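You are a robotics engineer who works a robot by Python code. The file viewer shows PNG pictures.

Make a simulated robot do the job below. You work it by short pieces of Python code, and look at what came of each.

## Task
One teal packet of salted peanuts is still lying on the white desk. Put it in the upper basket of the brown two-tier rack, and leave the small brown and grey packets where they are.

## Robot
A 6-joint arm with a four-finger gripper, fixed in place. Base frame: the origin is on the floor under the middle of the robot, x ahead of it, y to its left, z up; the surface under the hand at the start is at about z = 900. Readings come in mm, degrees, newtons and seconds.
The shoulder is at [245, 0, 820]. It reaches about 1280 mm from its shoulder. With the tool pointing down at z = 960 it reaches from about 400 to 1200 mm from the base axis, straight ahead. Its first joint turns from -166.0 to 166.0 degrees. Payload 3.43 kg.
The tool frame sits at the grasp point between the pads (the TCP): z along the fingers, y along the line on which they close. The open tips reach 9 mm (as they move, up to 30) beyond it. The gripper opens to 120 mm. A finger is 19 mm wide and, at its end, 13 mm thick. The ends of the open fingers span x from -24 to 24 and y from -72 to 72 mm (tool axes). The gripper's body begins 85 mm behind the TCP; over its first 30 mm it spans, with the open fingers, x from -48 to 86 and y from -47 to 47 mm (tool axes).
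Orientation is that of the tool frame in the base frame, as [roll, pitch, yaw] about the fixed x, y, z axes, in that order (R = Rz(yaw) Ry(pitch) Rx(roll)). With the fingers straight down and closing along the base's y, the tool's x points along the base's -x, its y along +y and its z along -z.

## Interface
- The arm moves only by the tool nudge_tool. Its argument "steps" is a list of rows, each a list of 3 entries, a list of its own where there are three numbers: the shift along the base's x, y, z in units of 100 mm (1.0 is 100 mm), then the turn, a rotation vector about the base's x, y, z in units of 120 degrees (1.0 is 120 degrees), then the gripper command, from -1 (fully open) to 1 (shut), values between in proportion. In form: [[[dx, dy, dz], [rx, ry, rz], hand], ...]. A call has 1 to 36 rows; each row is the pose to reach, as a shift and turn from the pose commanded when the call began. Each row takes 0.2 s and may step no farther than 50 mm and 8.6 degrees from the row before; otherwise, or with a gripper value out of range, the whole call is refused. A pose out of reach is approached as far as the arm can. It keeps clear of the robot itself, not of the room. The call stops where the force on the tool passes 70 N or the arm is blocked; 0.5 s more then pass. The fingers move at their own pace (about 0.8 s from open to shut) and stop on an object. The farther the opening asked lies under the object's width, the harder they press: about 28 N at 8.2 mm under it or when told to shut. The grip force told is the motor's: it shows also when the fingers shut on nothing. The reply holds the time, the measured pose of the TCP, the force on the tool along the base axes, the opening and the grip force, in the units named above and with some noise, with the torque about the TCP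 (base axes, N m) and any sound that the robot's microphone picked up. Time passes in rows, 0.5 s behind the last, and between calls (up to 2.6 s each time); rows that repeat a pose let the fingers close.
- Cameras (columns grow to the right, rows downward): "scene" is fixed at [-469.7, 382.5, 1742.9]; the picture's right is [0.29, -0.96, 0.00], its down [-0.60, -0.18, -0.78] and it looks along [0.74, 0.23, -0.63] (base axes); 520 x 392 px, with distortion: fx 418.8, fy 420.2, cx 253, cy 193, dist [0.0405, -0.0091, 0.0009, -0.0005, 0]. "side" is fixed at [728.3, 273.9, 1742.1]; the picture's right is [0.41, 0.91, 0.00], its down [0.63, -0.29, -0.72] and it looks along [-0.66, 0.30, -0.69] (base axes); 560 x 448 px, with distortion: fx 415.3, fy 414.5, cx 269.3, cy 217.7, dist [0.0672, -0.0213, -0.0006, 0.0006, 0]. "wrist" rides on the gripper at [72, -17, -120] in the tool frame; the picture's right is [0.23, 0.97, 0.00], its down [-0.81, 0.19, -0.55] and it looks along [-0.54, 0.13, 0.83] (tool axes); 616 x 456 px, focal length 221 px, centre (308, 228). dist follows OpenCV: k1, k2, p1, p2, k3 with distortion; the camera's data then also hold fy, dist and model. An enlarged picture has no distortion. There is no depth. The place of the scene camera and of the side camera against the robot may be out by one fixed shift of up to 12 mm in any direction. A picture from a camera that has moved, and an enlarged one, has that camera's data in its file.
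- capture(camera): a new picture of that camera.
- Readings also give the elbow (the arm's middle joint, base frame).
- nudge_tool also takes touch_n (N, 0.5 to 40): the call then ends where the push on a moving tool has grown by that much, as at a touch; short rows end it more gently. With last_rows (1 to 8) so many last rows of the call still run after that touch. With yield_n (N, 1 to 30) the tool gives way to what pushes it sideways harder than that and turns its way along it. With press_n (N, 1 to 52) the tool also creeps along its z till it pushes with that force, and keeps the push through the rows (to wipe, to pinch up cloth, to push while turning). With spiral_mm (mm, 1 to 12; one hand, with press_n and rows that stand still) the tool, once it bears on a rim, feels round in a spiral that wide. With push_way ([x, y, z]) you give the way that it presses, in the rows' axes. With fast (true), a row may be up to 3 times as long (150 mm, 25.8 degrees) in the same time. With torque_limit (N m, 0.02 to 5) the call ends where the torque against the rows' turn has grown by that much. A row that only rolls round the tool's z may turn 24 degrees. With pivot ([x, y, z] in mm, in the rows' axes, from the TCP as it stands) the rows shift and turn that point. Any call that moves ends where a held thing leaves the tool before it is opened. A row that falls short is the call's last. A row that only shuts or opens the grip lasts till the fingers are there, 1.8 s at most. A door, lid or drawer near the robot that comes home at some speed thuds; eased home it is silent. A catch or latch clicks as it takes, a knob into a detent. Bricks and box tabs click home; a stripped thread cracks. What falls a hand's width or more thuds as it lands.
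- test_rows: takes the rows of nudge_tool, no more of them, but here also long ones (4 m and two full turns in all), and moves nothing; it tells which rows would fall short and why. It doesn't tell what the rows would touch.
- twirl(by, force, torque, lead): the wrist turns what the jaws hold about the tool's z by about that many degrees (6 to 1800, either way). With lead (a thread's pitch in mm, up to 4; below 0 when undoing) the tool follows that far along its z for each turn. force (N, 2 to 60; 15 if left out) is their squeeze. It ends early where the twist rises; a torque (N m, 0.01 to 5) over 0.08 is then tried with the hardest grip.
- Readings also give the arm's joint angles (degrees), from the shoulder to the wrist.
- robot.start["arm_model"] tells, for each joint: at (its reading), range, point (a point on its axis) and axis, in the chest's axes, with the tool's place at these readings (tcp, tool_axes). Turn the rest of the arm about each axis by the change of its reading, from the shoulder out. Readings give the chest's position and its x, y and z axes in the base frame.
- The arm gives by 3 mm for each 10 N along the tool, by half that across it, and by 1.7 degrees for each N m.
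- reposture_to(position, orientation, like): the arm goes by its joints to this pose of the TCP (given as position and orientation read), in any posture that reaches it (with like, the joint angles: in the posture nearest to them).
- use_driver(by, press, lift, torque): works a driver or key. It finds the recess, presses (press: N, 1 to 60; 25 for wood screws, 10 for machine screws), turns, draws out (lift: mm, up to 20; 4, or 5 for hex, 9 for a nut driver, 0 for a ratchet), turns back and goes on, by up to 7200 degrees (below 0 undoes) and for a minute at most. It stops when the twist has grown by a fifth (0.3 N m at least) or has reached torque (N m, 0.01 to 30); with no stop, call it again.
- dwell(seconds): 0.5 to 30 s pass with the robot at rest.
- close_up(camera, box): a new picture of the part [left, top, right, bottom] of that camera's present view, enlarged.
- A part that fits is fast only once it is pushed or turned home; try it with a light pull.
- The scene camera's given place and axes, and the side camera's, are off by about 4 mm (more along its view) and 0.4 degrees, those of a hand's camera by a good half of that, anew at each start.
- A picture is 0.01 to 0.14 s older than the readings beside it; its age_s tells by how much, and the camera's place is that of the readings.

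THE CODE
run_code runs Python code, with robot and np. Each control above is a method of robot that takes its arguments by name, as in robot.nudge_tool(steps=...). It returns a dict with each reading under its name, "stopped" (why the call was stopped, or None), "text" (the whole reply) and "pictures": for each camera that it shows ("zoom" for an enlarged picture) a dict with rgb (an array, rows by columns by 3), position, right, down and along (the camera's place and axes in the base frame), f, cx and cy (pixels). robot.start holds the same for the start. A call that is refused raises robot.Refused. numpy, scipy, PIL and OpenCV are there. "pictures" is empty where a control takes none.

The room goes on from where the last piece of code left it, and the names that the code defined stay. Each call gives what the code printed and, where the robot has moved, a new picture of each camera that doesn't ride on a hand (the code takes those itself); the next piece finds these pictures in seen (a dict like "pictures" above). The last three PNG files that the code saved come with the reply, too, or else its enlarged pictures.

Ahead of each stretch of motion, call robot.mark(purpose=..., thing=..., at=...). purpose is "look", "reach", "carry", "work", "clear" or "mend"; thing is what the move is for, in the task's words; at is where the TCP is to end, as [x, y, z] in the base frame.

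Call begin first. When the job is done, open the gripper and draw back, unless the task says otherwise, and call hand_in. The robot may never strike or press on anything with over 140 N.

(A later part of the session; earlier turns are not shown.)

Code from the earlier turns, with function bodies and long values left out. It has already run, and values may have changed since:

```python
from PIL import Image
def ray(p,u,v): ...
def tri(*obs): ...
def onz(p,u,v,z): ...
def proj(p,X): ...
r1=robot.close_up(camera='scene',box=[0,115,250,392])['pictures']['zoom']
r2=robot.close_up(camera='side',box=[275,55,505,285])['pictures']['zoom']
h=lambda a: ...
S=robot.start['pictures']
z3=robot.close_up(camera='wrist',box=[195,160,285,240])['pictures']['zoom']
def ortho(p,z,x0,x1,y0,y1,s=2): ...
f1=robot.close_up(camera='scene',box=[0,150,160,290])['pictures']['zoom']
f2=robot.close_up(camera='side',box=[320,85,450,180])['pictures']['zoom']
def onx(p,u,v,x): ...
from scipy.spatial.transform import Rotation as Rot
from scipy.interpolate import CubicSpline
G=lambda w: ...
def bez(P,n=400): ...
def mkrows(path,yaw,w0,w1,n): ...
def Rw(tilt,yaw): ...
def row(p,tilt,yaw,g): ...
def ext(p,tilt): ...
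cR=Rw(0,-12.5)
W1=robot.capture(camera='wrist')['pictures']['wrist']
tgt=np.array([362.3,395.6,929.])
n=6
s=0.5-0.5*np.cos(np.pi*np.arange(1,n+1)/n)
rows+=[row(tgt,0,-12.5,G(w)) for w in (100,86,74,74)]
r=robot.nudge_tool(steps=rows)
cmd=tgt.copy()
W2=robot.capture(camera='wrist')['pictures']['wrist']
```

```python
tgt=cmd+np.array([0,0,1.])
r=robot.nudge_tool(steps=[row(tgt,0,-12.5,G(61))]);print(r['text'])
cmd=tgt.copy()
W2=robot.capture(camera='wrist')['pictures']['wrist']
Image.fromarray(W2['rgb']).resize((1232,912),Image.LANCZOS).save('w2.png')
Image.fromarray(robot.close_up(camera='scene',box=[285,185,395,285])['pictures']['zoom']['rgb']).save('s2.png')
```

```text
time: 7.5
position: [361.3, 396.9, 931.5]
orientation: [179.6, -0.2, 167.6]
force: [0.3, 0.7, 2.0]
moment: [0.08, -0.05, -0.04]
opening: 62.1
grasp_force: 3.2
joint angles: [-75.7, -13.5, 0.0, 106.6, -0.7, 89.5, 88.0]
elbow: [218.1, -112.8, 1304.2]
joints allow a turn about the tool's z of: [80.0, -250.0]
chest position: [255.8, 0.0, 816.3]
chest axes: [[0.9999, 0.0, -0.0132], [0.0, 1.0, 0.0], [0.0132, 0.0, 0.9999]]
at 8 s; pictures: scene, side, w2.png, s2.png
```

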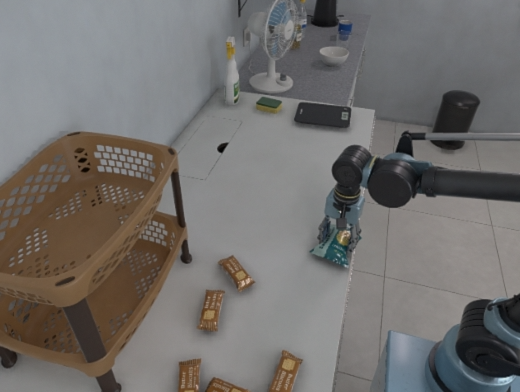

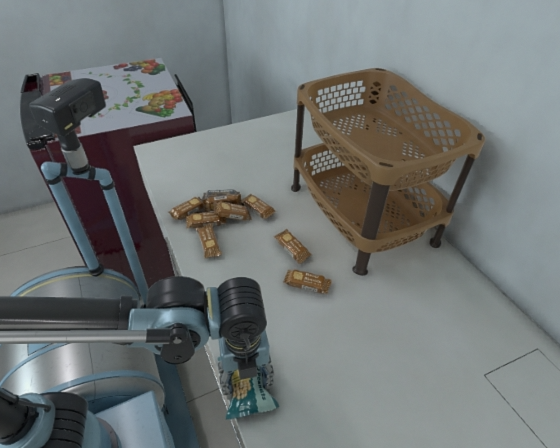

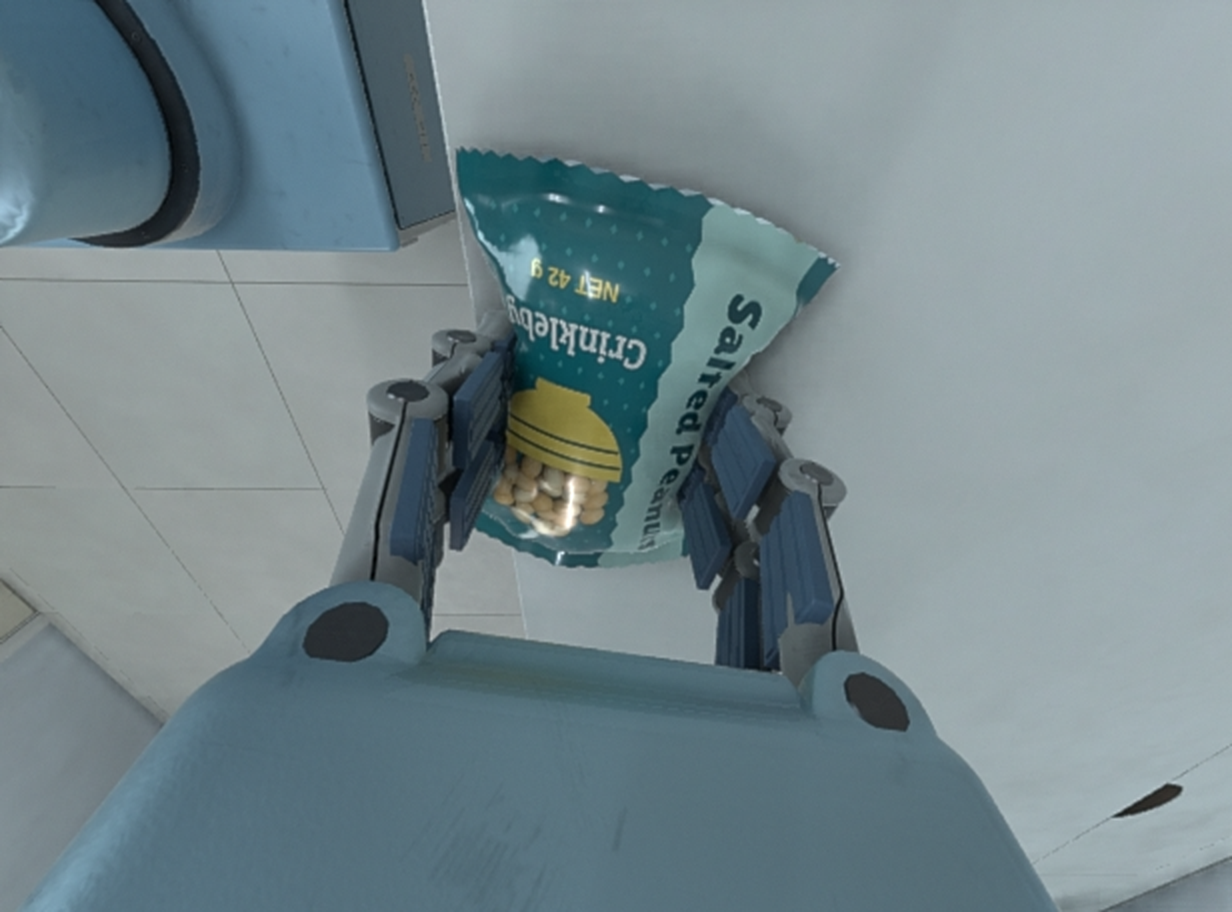

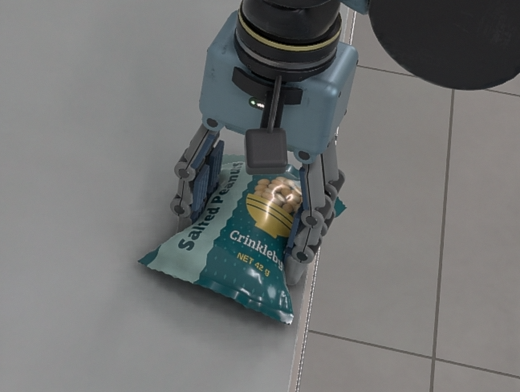

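```python
robot.mark(purpose='carry',thing='teal packet of salted peanuts',at=[65,882,1180])
def smooth(path,n):
    L=np.r_[0,np.cumsum(np.linalg.norm(np.diff(path[:,:3],axis=0),axis=1))]
    s=0.5-0.5*np.cos(np.pi*np.arange(1,n+1)/n)
    return np.array([[np.interp(si*L[-1],L,path[:,i]) for i in range(path.shape[1])] for si in s])
tgt=np.array([356,412,1005.])
P=smooth(bez([cmd,cmd+[0,2,40],tgt]),5)
r=robot.nudge_tool(steps=[row(p,0,-12.5,G(61)) for p in P]);print(r['text'])
cmd=tgt.copy()
W3=robot.capture(camera='wrist')['pictures']['wrist']
Image.fromarray(W3['rgb']).resize((1232,912),Image.LANCZOS).save('w3.png')
Image.fromarray(robot.close_up(camera='scene',box=[285,160,395,260])['pictures']['zoom']['rgb']).save('s3.png')
```

```text
time: 9.7
position: [353.6, 413.9, 1005.1]
orientation: [179.7, -0.2, 167.6]
force: [-0.7, -0.7, -0.8]
moment: [0.02, 0.01, 0.01]
opening: 61.5
grasp_force: 1.9
joint angles: [-77.4, -13.6, 0.0, 96.7, -0.7, 89.6, 89.8]
elbow: [220.7, -113.6, 1305.1]
joints allow a turn about the tool's z of: [80.0, -260.0]
chest position: [255.8, 0.1, 816.3]
chest axes: [[0.9999, 0.0, -0.0132], [0.0, 1.0, 0.0], [0.0132, 0.0, 0.9999]]
at 10 s; pictures: scene, side, w3.png, s3.png
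```

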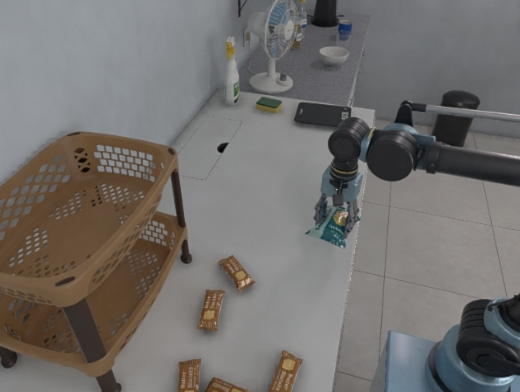

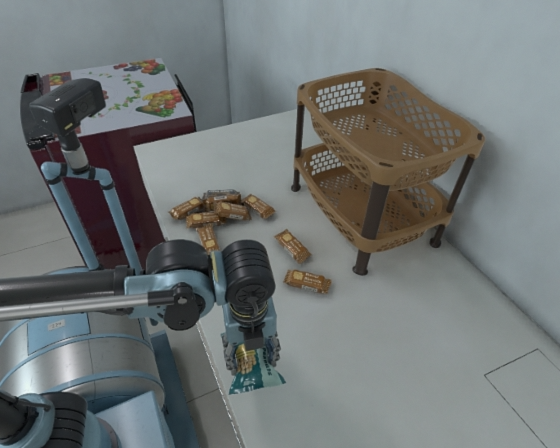

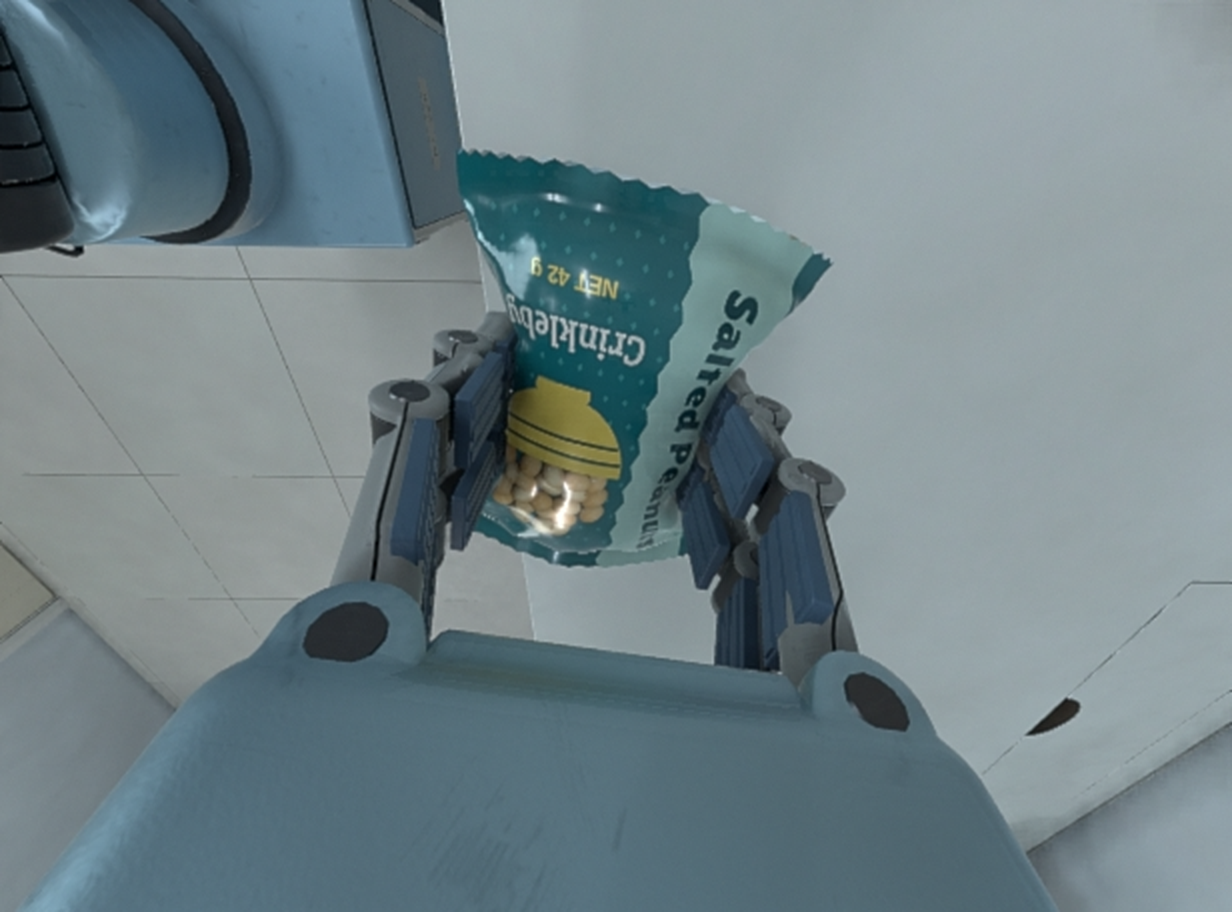

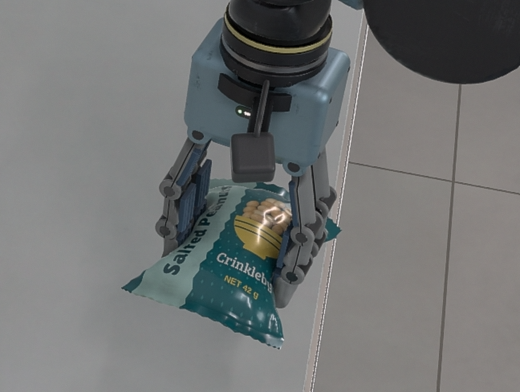

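```python
from scipy.interpolate import PchipInterpolator
def spl(wp,n=600):
    wp=np.array(wp,float);d=np.r_[0,np.cumsum(np.linalg.norm(np.diff(wp[:,:3],axis=0),axis=1))]
    u=np.linspace(0,d[-1],n)
    return np.hstack([CubicSpline(d,wp[:,:3],bc_type='natural')(u),PchipInterpolator(d,wp[:,3:])(u)])
def outline(w,packet=True):
    o=42-(120-w)/2;dz=np.sqrt(53.5**2-o*o);tip=9+dz-33;kn=-88+dz;e=w/2+13
    half=[(0,tip if packet else -85),(e,tip),(e+8,tip-30),(e+10,kn),(47,-88),(47,-160),(45,-200),(50,-243),(40,-290)]
    if packet: half=[(0,40),(55,36),(55,10)]+half[2:]
    pts=[(-a,b) for a,b in half[::-1]]+half
    return np.vstack([np.linspace(pts[i],pts[i+1],12) for i in range(len(pts)-1)])
near=np.vstack([np.linspace(a,b,25) for a,b in [((722,1000),(722,1242)),((722,1242),(765,1242)),((765,1242),(785,1140))]])
far=np.vstack([np.linspace(a,b,25) for a,b in [((995,1140),(1010,1242)),((1010,1242),(1040,1242)),((1040,1242),(1040,1800))]])
def clr(q,w,packet=True):
    a=np.radians(q[3]);O=outline(w,packet)
    Y=q[1]+O[:,0]*np.cos(a)+O[:,1]*np.sin(a);Z=q[2]+O[:,0]*np.sin(a)-O[:,1]*np.cos(a)
    f=lambda B:np.hypot(Y[:,None]-B[:,0],Z[:,None]-B[:,1]).min()
    return round(f(near)),round(f(far)),round(Z.min())
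path=spl([[*cmd,0,-12.5],[300,490,1190,12,-9],[190,640,1325,30,-4],[100,780,1345,43,0],[72,865,1295,43,0],[66,884,1235,33,0]])
P=smooth(path,26)
for q in P: print(q.round(0),round(ext(q[:3],q[3])),clr(q,55))
rows=[row(q[:3],q[3],q[4],G(55)) for q in P]
print(np.linalg.norm(np.diff(P[:,:3],axis=0),axis=1).max(),np.abs(np.diff(P[:,3])).max())
print(robot.test_rows(steps=rows+[row([65,882,1180],21,0,G(55))])['text'])
```

```text
[ 355.  413. 1008.    0.  -12.] 541 (254, 535, 968)
[ 3.530e+02  4.150e+02  1.015e+03  1.000e+00 -1.200e+01] 547 (251, 534, 976)
[ 3.500e+02  4.200e+02  1.028e+03  1.000e+00 -1.200e+01] 558 (246, 530, 988)
[ 346.  426. 1046.    2.  -12.] 573 (240, 523, 1006)
[ 340.  434. 1069.    3.  -11.] 592 (231, 512, 1029)
[ 333.  444. 1095.    5.  -11.] 614 (220, 498, 1054)
[ 324.  456. 1125.    7.  -10.] 640 (207, 482, 1082)
[ 314.  471. 1157.    9.  -10.] 668 (191, 464, 1112)
[ 300.  490. 1190.   12.   -9.] 698 (171, 445, 1143)
[ 284.  513. 1222.   15.   -8.] 728 (147, 424, 1173)
[ 264.  540. 1253.   18.   -7.] 756 (119, 401, 1201)
[ 242.  570. 1280.   22.   -6.] 783 (91, 375, 1226)
[ 218.  603. 1304.   26.   -5.] 807 (76, 346, 1247)
[ 192.  637. 1323.   30.   -4.] 828 (75, 317, 1265)
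[ 166.  672. 1338.   34.   -3.] 845 (69, 289, 1278)
[ 1.400e+02  7.080e+02  1.347e+03  3.800e+01 -1.000e+00] 856 (55, 262, 1285)
[ 118.  744. 1350.   42.   -0.] 867 (44, 231, 1286)
[ 100.  780. 1345.   43.   -0.] 881 (39, 195, 1281)
[  87.  813. 1335.   43.    0.] 895 (44, 162, 1271)
[  79.  842. 1319.   43.    0.] 902 (54, 134, 1255)
[  73.  862. 1299.   43.    0.] 902 (60, 108, 1236)
[  70.  873. 1278.   42.    0.] 900 (55, 85, 1215)
[  68.  879. 1260.   38.    0.] 905 (51, 70, 1197)
[  67.  882. 1246.   35.    0.] 910 (49, 63, 1185)
[  66.  883. 1238.   34.    0.] 913 (48, 60, 1177)
[  66.  884. 1235.   33.    0.] 914 (48, 59, 1175)
47.04384601696354 4.515229072078569
every row is in reach
at 10 s; pictures: scene, side
```

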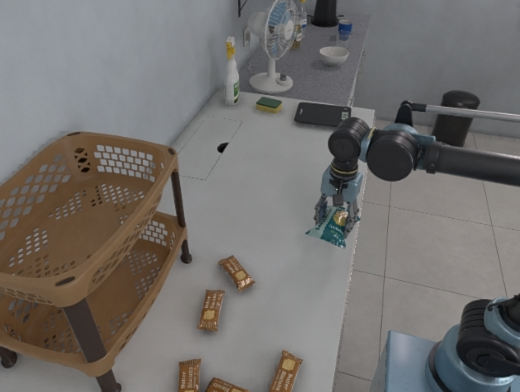

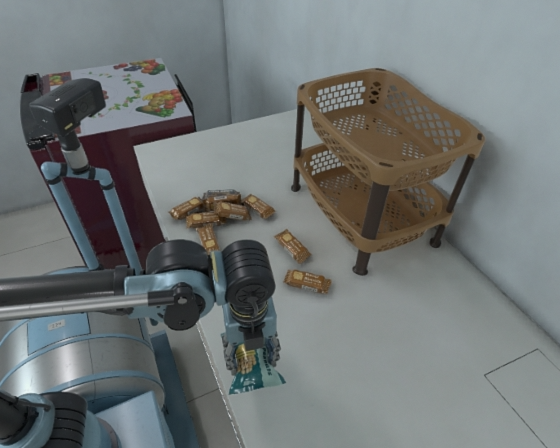

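```python
np.set_printoptions(suppress=True)
r=robot.nudge_tool(steps=rows);print(r['stopped'],r['text'])
cmd=P[-1,:3].copy();cR=Rw(*P[-1,3:])
W4=robot.capture(camera='wrist')['pictures']['wrist']
Image.fromarray(W4['rgb']).resize((1232,912),Image.LANCZOS).save('w4.png')
s4=robot.close_up(camera='scene',box=[0,90,230,310])['pictures']['zoom'];t4=robot.close_up(camera='side',box=[290,20,500,200])['pictures']['zoom']
for n,p in (('s4',s4),('t4',t4)):
    hh,w_=p['rgb'].shape[:2];Image.fromarray(p['rgb']).resize((w_*2,hh*2),Image.LANCZOS).save(n+'.png')
```

```text
None time: 15.2
position: [62.6, 885.3, 1233.9]
orientation: [146.8, -0.1, 179.7]
force: [0.9, 0.1, -0.2]
moment: [0.0, 0.01, 0.06]
opening: 53.8
grasp_force: 1.9
joint angles: [-104.9, 35.8, 0.0, 60.9, -10.2, 58.2, 107.9]
elbow: [170.1, 281.4, 1221.2]
joints allow a turn about the tool's z of: [60.0, -270.0]
chest position: [255.8, 0.2, 816.3]
chest axes: [[0.9999, 0.0, -0.0132], [0.0, 1.0, -0.0002], [0.0132, 0.0002, 0.9999]]
at 15 s; pictures: scene, side, w4.png, s4.png, t4.png
```

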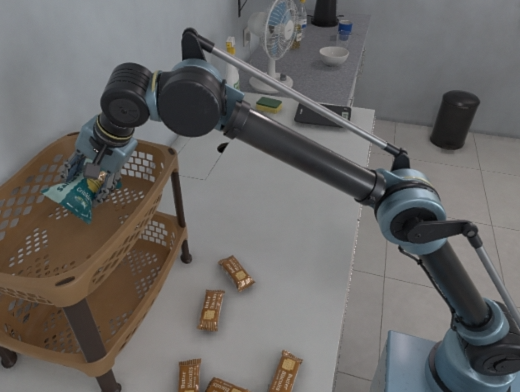

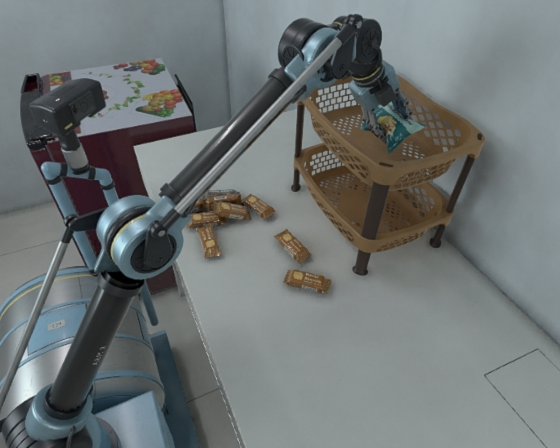

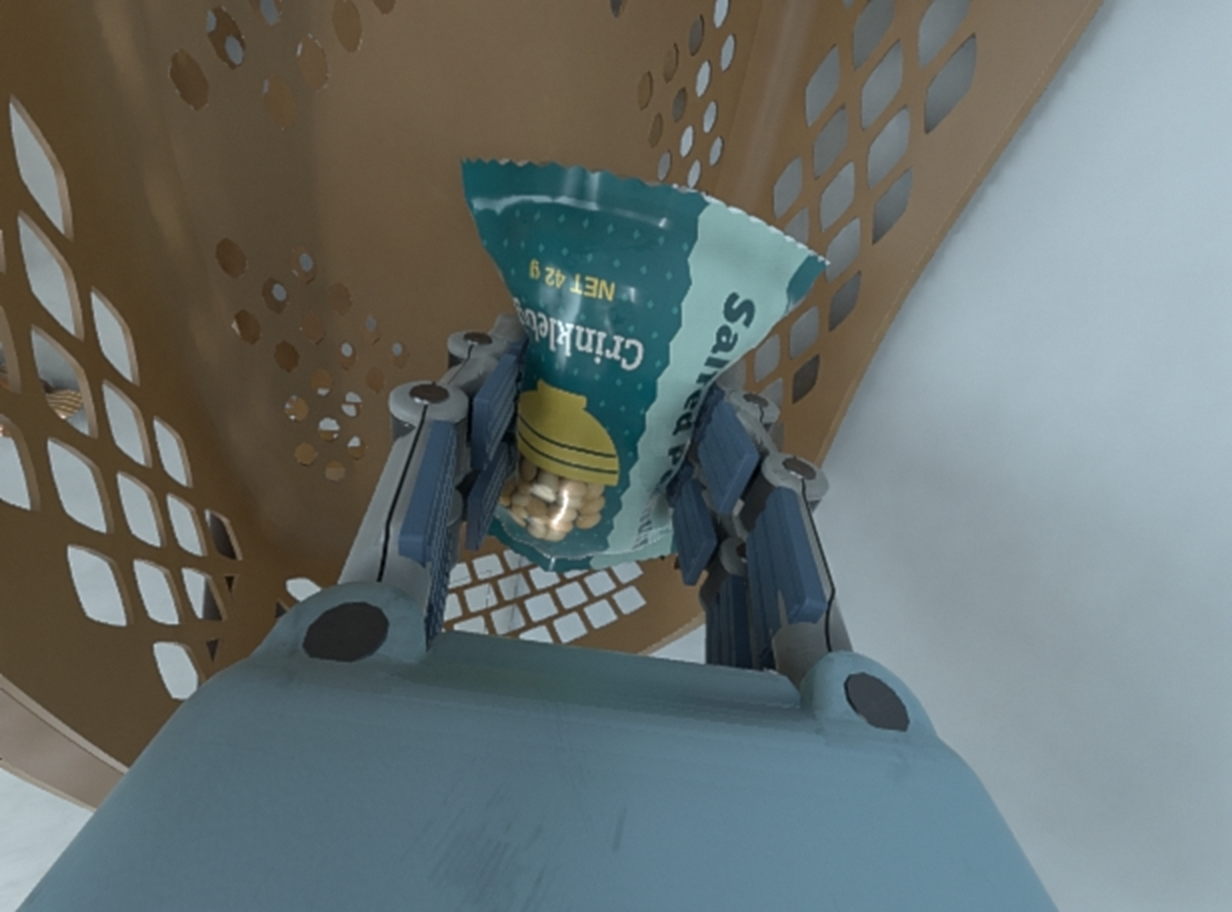

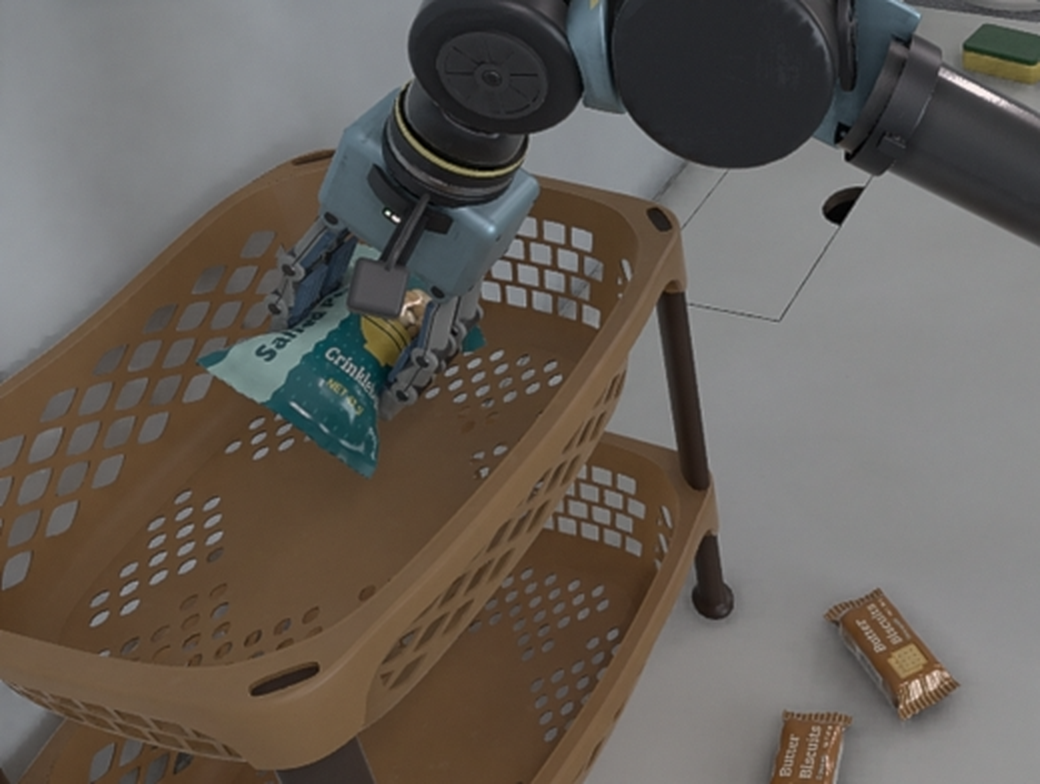

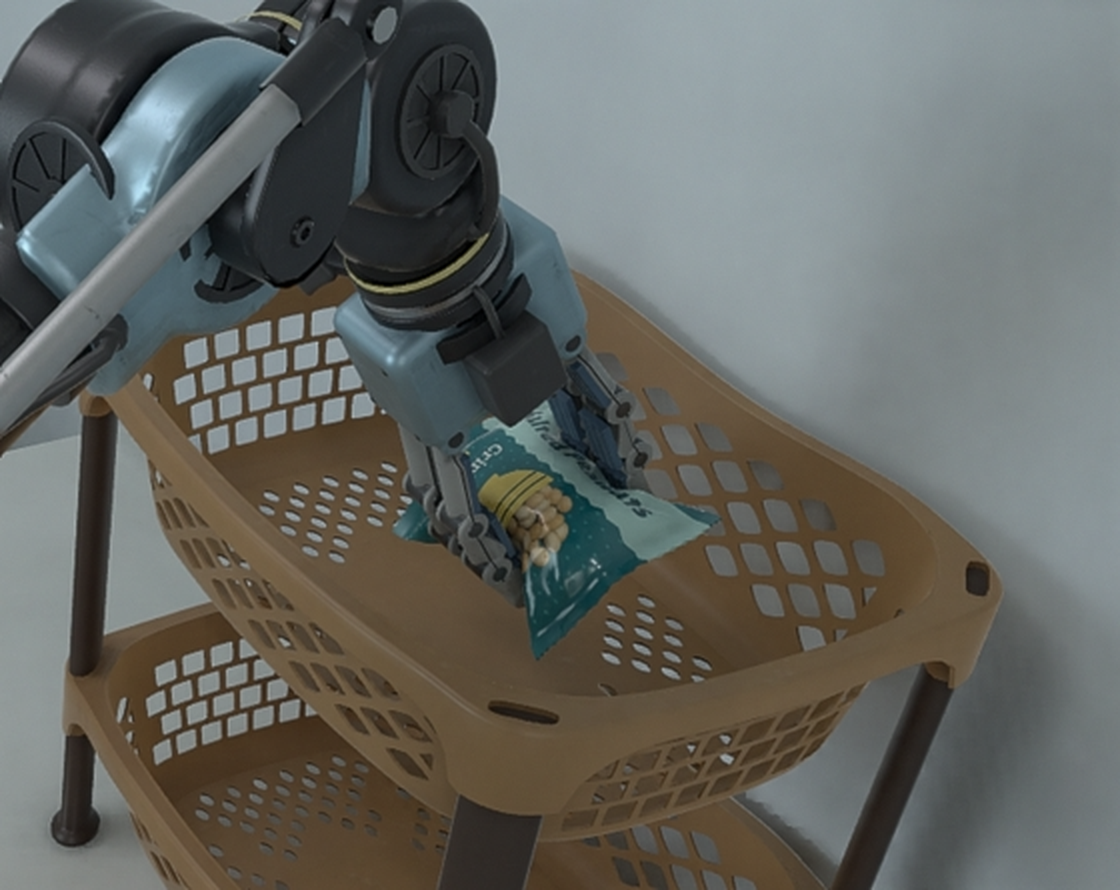

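```python
print('C',tri((s4,*h((372,477))),(t4,*h((393,530))),(W4,*h((463,159)))))
print('B',tri((s4,*h((485,342))),(t4,*h((536,660)))))
print('D',tri((s4,*h((197,360))),(W4,*h((829,264)))))
out=[]
for z in (1124,1132,1140):
    a=ortho(f1,z,-100,200,770,1010,1.5);b=ortho(W4,z,-100,200,770,1010,1.5);c=ortho(f2,z,-100,200,770,1010,1.5)
    im=np.clip(np.hstack([a,b,c])*1.6,0,255).astype('u1')
    for k in range(0,im.shape[1],75): im[:,k]=(0,255,0)
    for k in range(0,im.shape[0],60): im[k]=(0,255,0)
    out.append(im)
Image.fromarray(np.vstack(out)).save('o.png')
```

```text
C (array([   1. ,  848.7, 1187.3]), [3.1, 2.9, 1.8])
B (array([ 122.3,  848.9, 1188. ]), [4.4, 4.4])
D (array([   1.9,  938. , 1247.5]), [2.3, 2.3])
at 15 s; pictures: o.png
```

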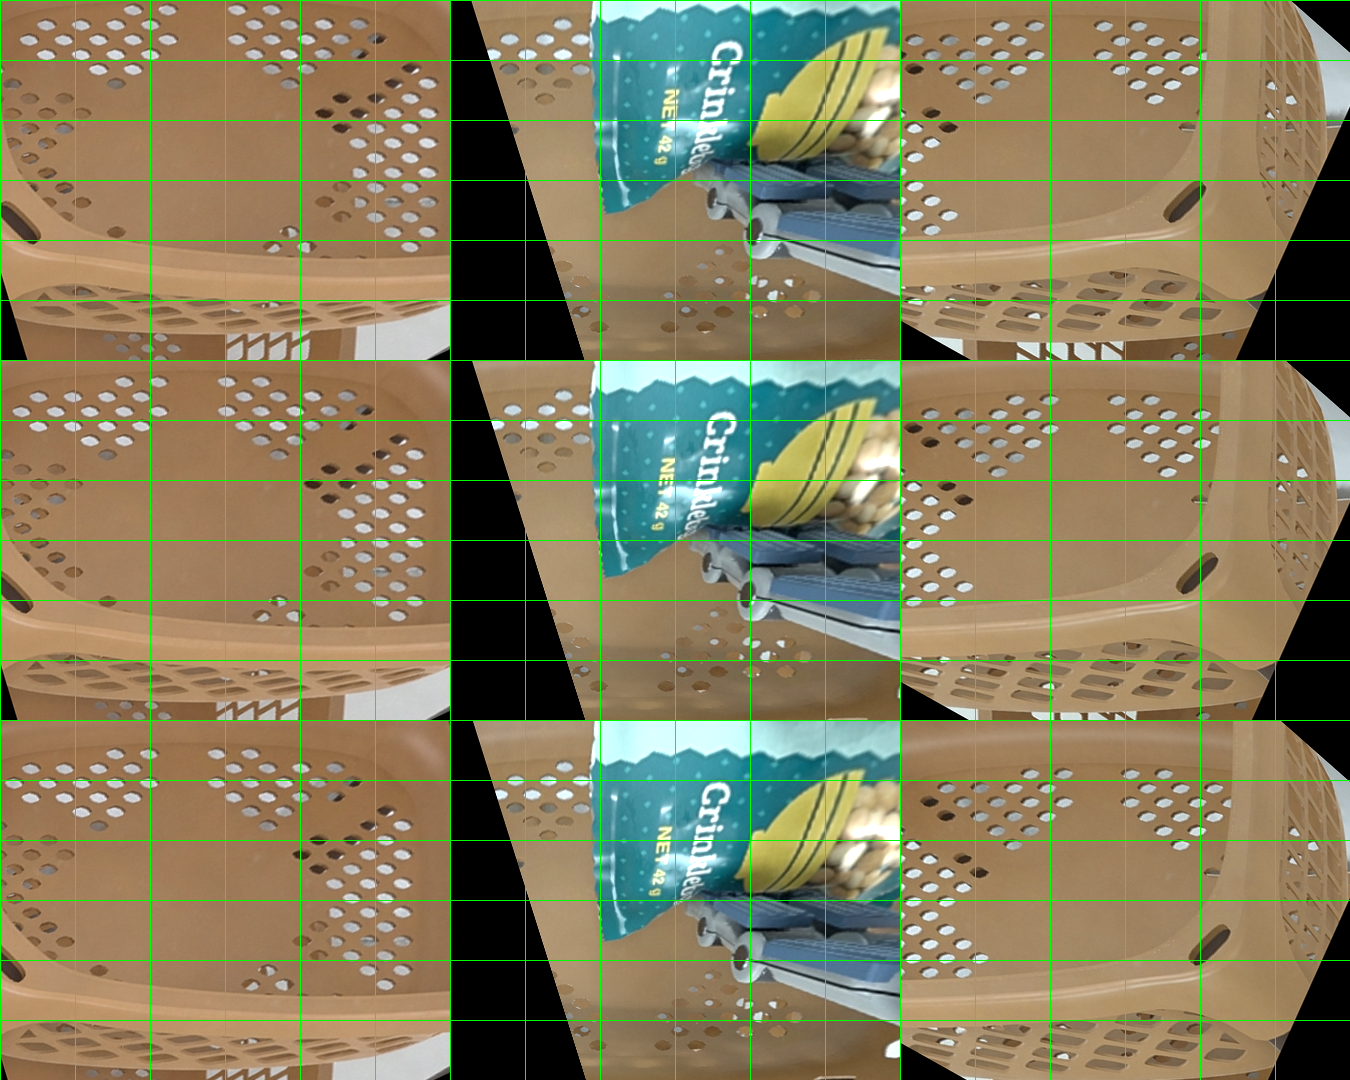

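```python
P=smooth(np.linspace([*cmd,33,0],[66,880,1178,21,0],100),7)
for q in P: print(q.round(0),round(ext(q[:3],q[3])),clr(q,55),clr(q,106,False))
rows=[row(q[:3],q[3],q[4],G(55)) for q in P]
t=robot.test_rows(steps=rows)['text'];print(t)
if t.startswith('every'):
    r=robot.nudge_tool(steps=rows);print(r['stopped'],r['text'])
    cmd=P[-1,:3].copy();cR=Rw(*P[-1,3:])
def shots(k):
    W=robot.capture(camera='wrist')['pictures']['wrist']
    s=robot.close_up(camera='scene',box=[0,90,230,310])['pictures']['zoom'];t=robot.close_up(camera='side',box=[290,20,500,200])['pictures']['zoom']
    for n,p in (('w',W),('s',s),('t',t)):
        hh,w_=p['rgb'].shape[:2];Image.fromarray(p['rgb']).resize((w_*2,hh*2),Image.LANCZOS).save(f'{n}{k}.png')
    return W,s,t
W5,s5,t5=shots(5)
```

```text
[  66.  884. 1232.   32.    0.] 914 (47, 58, 1172) (27, 63, 1183)
[  66.  883. 1224.   31.    0.] 915 (45, 57, 1165) (25, 61, 1176)
[  66.  882. 1213.   28.    0.] 917 (42, 56, 1155) (23, 59, 1167)
[  66.  882. 1200.   26.    0.] 919 (40, 55, 1144) (21, 57, 1157)
[  66.  881. 1189.   23.    0.] 921 (38, 54, 1134) (19, 55, 1148)
[  66.  880. 1181.   22.    0.] 922 (38, 54, 1127) (18, 54, 1141)
[  66.  880. 1178.   21.    0.] 922 (37, 54, 1125) (18, 54, 1139)
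every row is in reach
None time: 17.1
position: [64.3, 881.0, 1177.7]
orientation: [158.7, 0.0, 179.8]
force: [0.9, 0.0, -0.6]
moment: [-0.01, 0.01, 0.02]
opening: 53.8
grasp_force: 1.4
joint angles: [-104.1, 41.1, 0.0, 61.7, -6.1, 69.5, 105.3]
elbow: [163.5, 315.4, 1196.5]
joints allow a turn about the tool's z of: [60.0, -270.0]
chest position: [255.8, 0.1, 816.3]
chest axes: [[0.9999, 0.0, -0.0131], [0.0, 1.0, -0.0001], [0.0131, 0.0001, 0.9999]]
at 17 s; pictures: scene, side, w5.png, s5.png, t5.png
```

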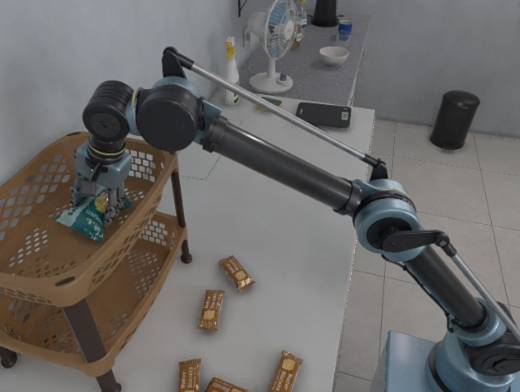

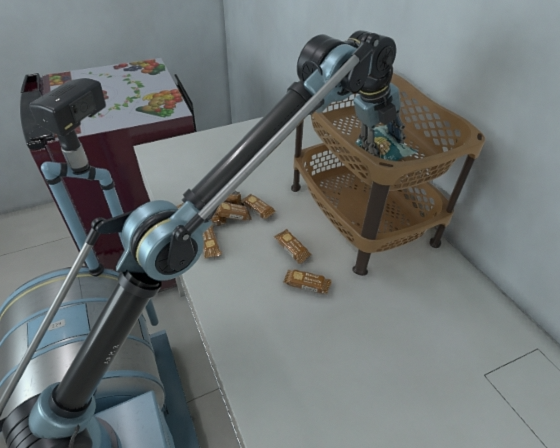

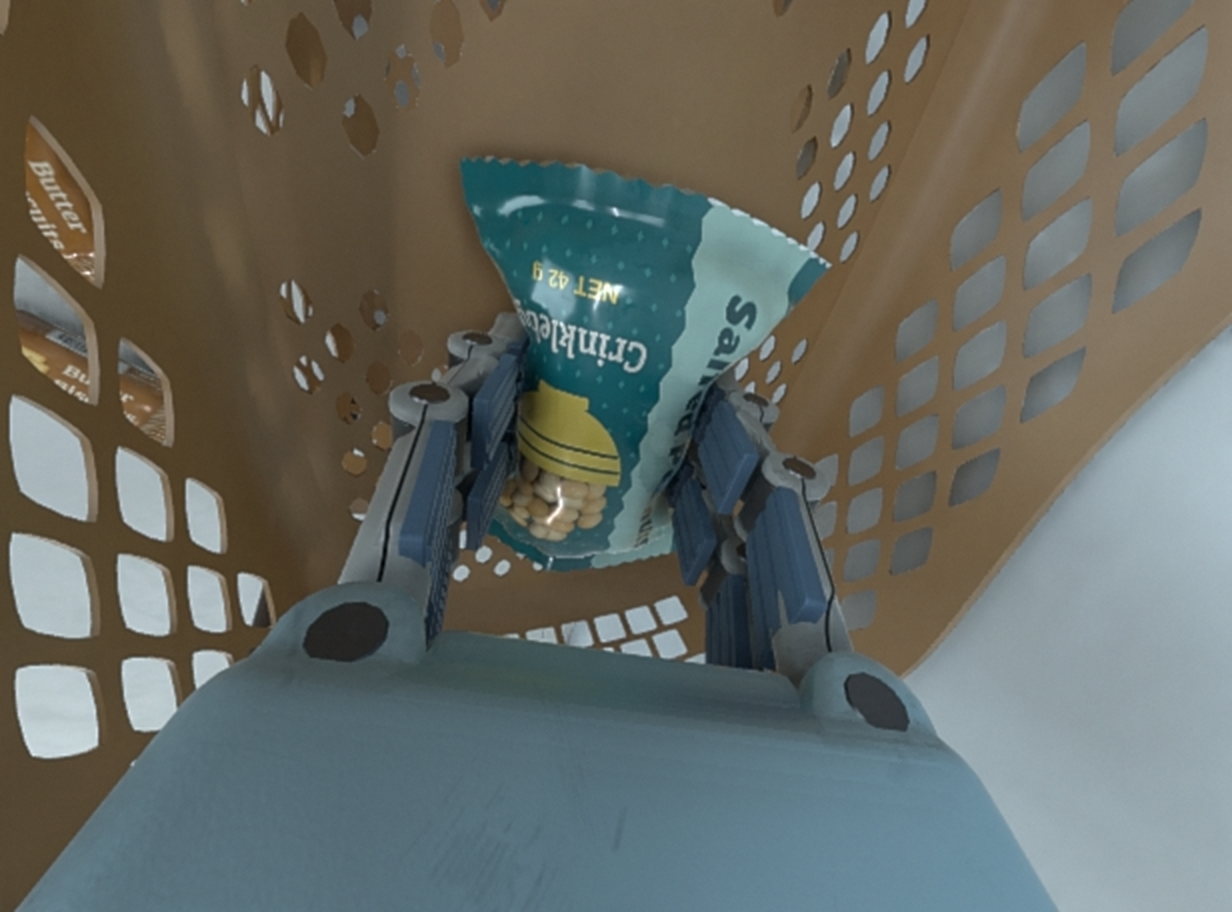

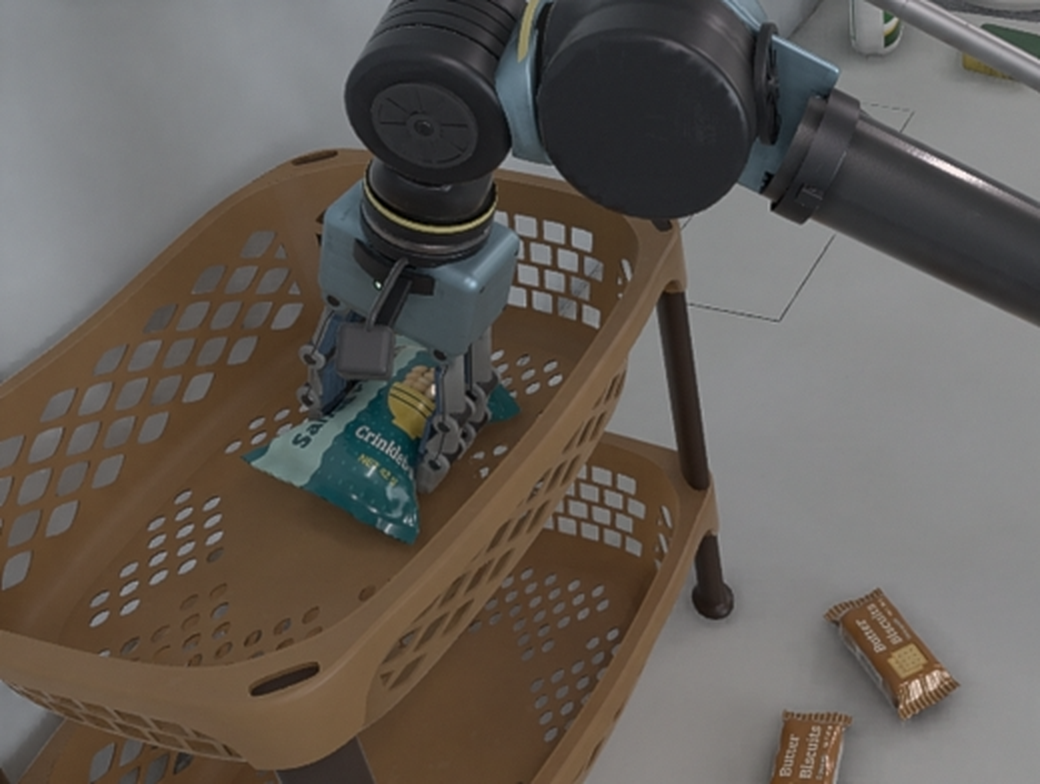

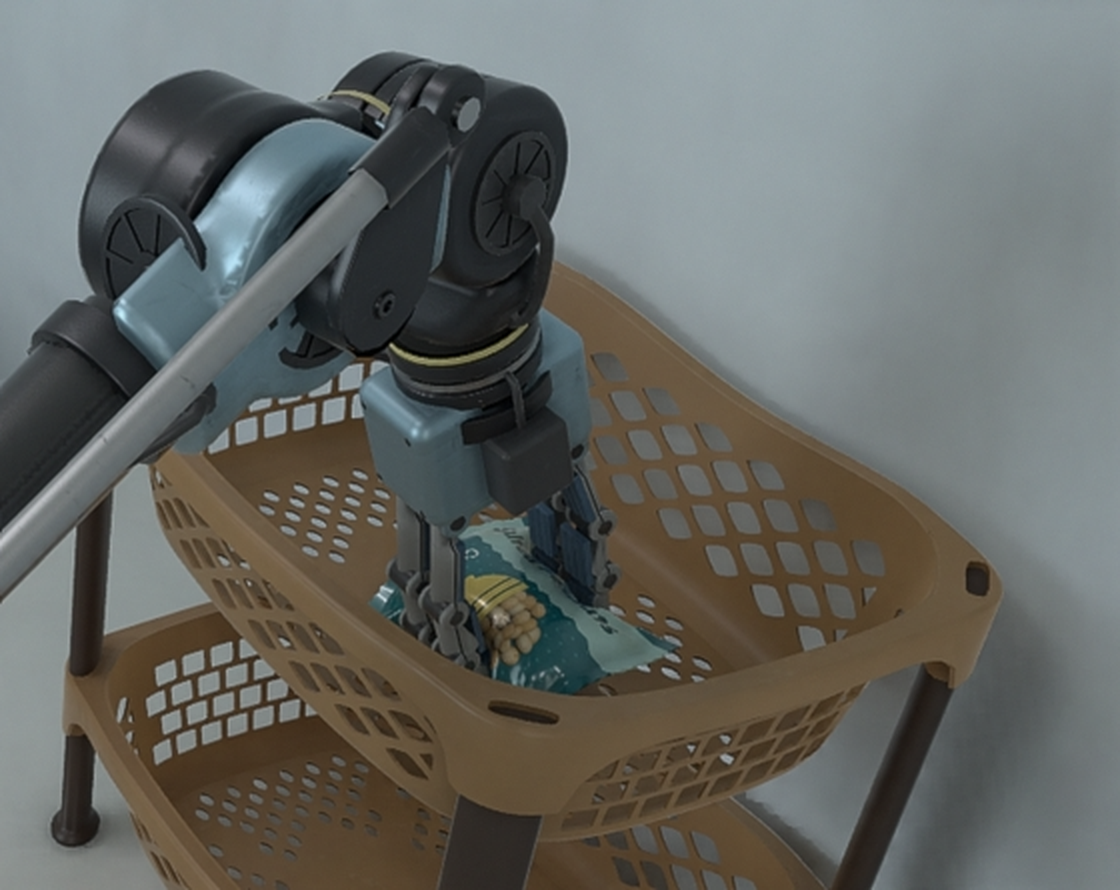

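```python
robot.mark(purpose='clear',thing='teal packet of salted peanuts',at=[100,630,1360])
r=robot.nudge_tool(steps=[row(cmd,21,0,G(w)) for w in (70,86,104)]);print(r['stopped'],r['text'])
W6,s6,t6=shots(6)
path=spl([[*cmd,21,0],[66,882,1235,33,0],[69,860,1300,43,0],[78,785,1352,43,0],[89,710,1362,36,0],[100,630,1360,26,0]])
P=smooth(path,15)
for q in P: print(q.round(0),round(ext(q[:3],q[3])),clr(q,104,False))
rows=[row(q[:3],q[3],q[4],G(104)) for q in P]
print(np.linalg.norm(np.diff(P[:,:3],axis=0),axis=1).max(),np.abs(np.diff(P[:,3])).max(),robot.test_rows(steps=rows)['text'])
```

```text
None time: 18.8
position: [64.0, 880.8, 1178.2]
orientation: [158.6, -0.3, 180.0]
force: [-0.4, 0.7, 0.1]
mean force: [-0.22, 0.51, 0.56]
moment: [0.01, 0.03, -0.05]
opening: 104.1
grasp_force: 0.0
joint angles: [-104.1, 41.1, 0.0, 61.6, -6.0, 69.5, 105.3]
elbow: [163.5, 315.4, 1196.5]
joints allow a turn about the tool's z of: [60.0, -270.0]
chest position: [255.8, 0.1, 816.3]
chest axes: [[0.9999, 0.0, -0.0132], [0.0, 1.0, -0.0001], [0.0132, 0.0001, 0.9999]]
[  66.  880. 1182.   22.    0.] 921 (19, 55, 1142)
[  66.  881. 1194.   25.    0.] 919 (21, 56, 1151)
[  66.  883. 1214.   29.    0.] 915 (24, 60, 1167)
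[  66.  881. 1240.   34.    0.] 912 (27, 68, 1190)
[  67.  874. 1271.   40.    0.] 904 (28, 94, 1216)
[  69.  858. 1303.   43.    0.] 902 (36, 123, 1246)
[  72.  830. 1330.   43.    0.] 904 (42, 150, 1273)
[  77.  796. 1348.   43.    0.] 896 (49, 185, 1291)
[  82.  759. 1358.   42.    0.] 888 (60, 221, 1302)
[  87.  723. 1362.   38.    0.] 886 (77, 255, 1308)
[  92.  692. 1362.   34.    0.] 883 (102, 285, 1311)
[  95.  666. 1361.   31.    0.] 881 (126, 310, 1313)
[  98.  646. 1361.   28.    0.] 879 (135, 327, 1315)
[  99.  634. 1360.   27.    0.] 879 (134, 337, 1316)
[ 100.  630. 1360.   26.    0.] 878 (133, 340, 1316)
39.353418768159415 5.951582284280249 every row is in reach
at 19 s; pictures: scene, side, w6.png, s6.png, t6.png
```

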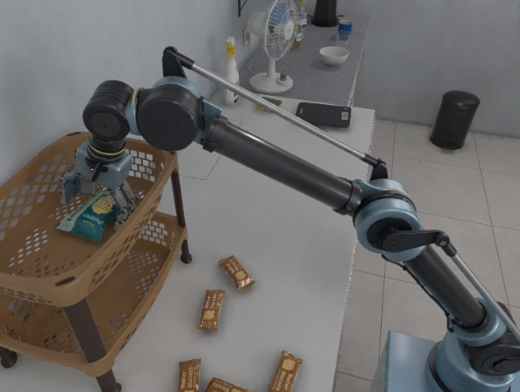

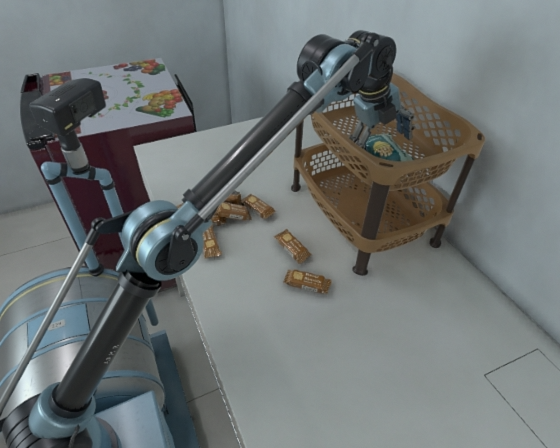

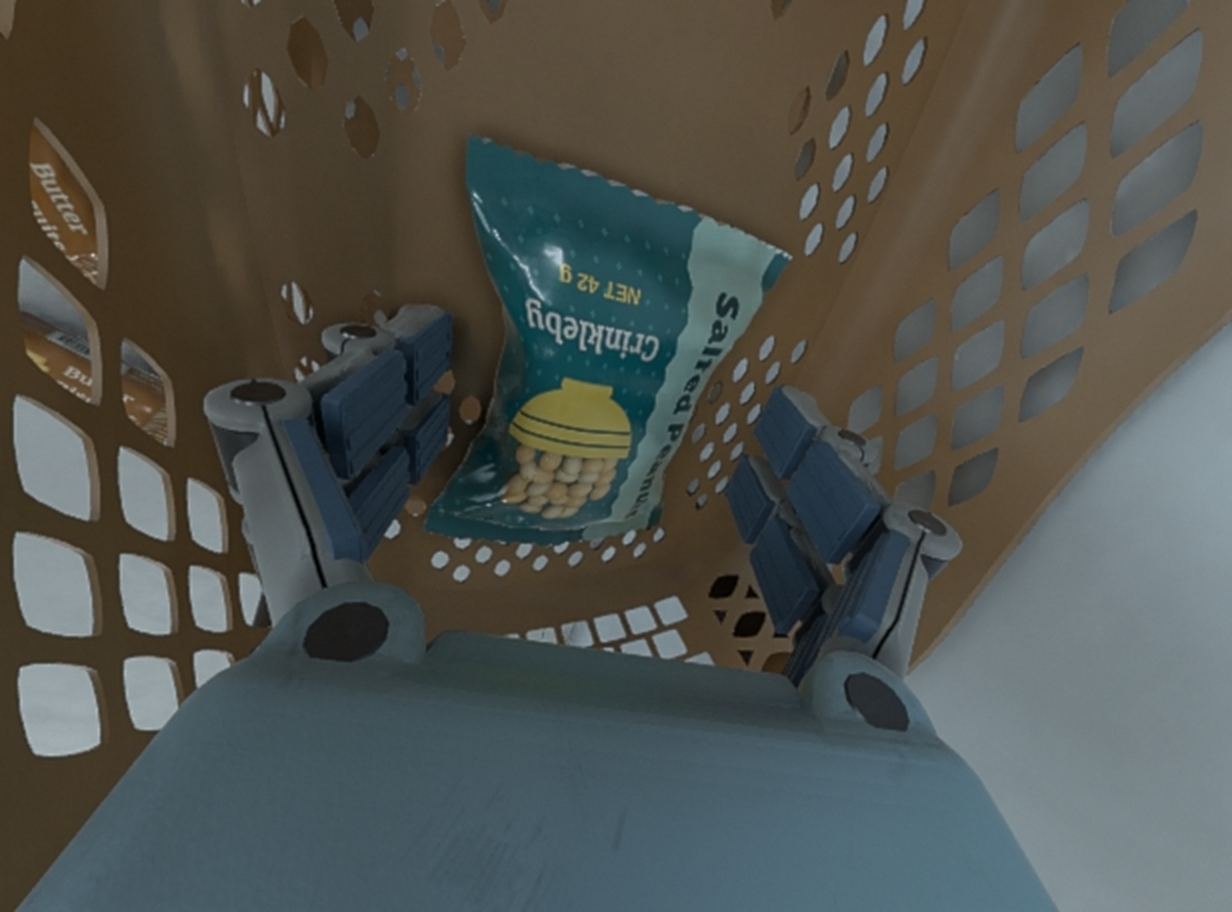

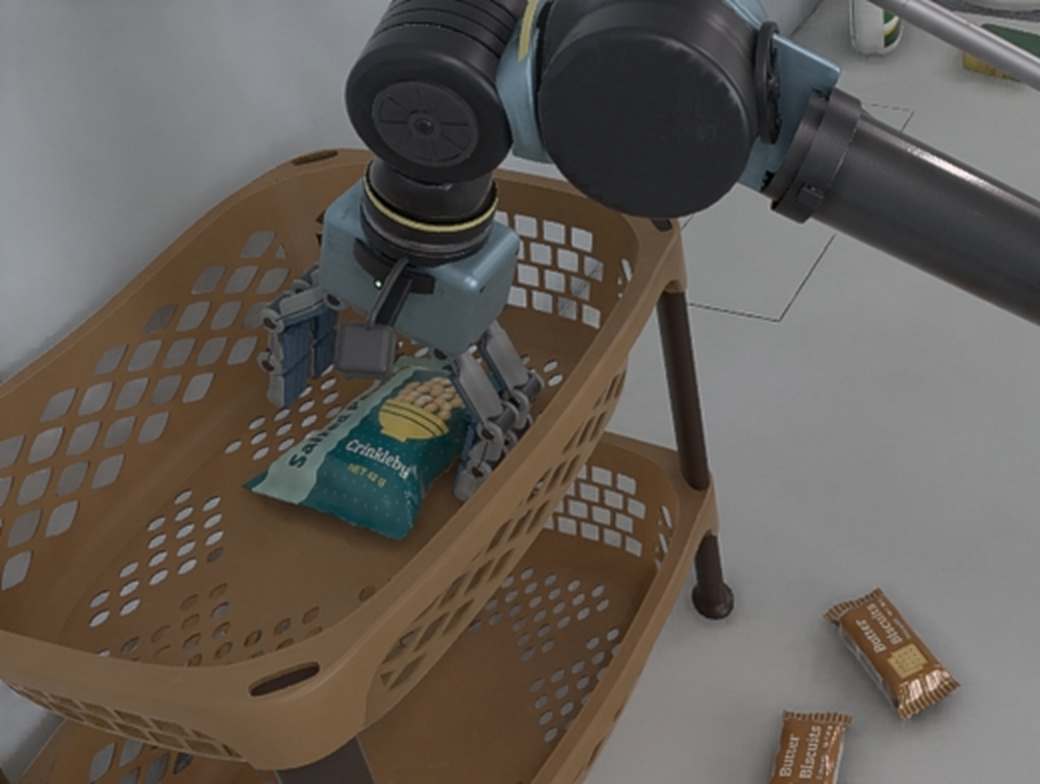

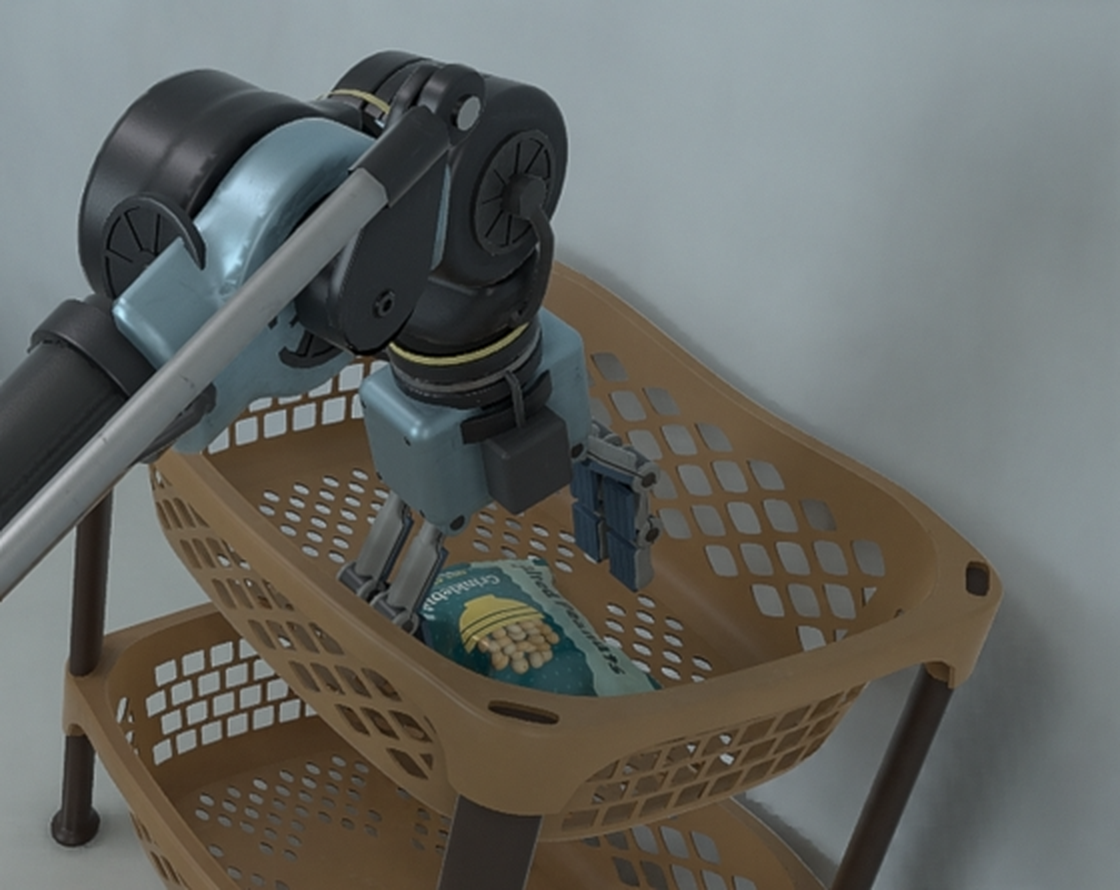

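```python
for i in range(9,len(rows)): rows[i][2]=-1.0
r=robot.nudge_tool(steps=rows);print(r['stopped'],r['text'])
cmd=P[-1,:3].copy();cR=Rw(*P[-1,3:])
e1=robot.close_up(camera='scene',box=[0,115,250,392])['pictures']['zoom']
e2=robot.close_up(camera='side',box=[275,55,505,285])['pictures']['zoom']
e3=robot.capture(camera='side')['pictures']['side']
Image.fromarray(np.hstack([r1['rgb'],e1['rgb']])).save('e1.png')
Image.fromarray(np.hstack([r2['rgb'],e2['rgb']])).save('e2.png')
Image.fromarray(np.hstack([S['side']['rgb'][170:310,150:350],e3['rgb'][170:310,150:350]])).resize((1200,420),Image.LANCZOS).save('e3.png')
```

```text
None time: 22.2
position: [97.4, 629.7, 1359.1]
orientation: [153.7, 0.0, 179.8]
force: [0.7, -0.3, 0.8]
moment: [-0.03, 0.01, 0.02]
opening: 120.2
grasp_force: 0.0
joint angles: [-107.9, 11.6, 0.0, 52.1, -9.6, 65.3, 110.0]
elbow: [212.9, 96.6, 1307.3]
joints allow a turn about the tool's z of: [60.0, -280.0]
chest position: [255.8, 0.1, 816.3]
chest axes: [[0.9999, 0.0, -0.0132], [0.0, 1.0, -0.0001], [0.0132, 0.0001, 0.9999]]
at 22 s; pictures: scene, side, e1.png, e2.png, e3.png
```

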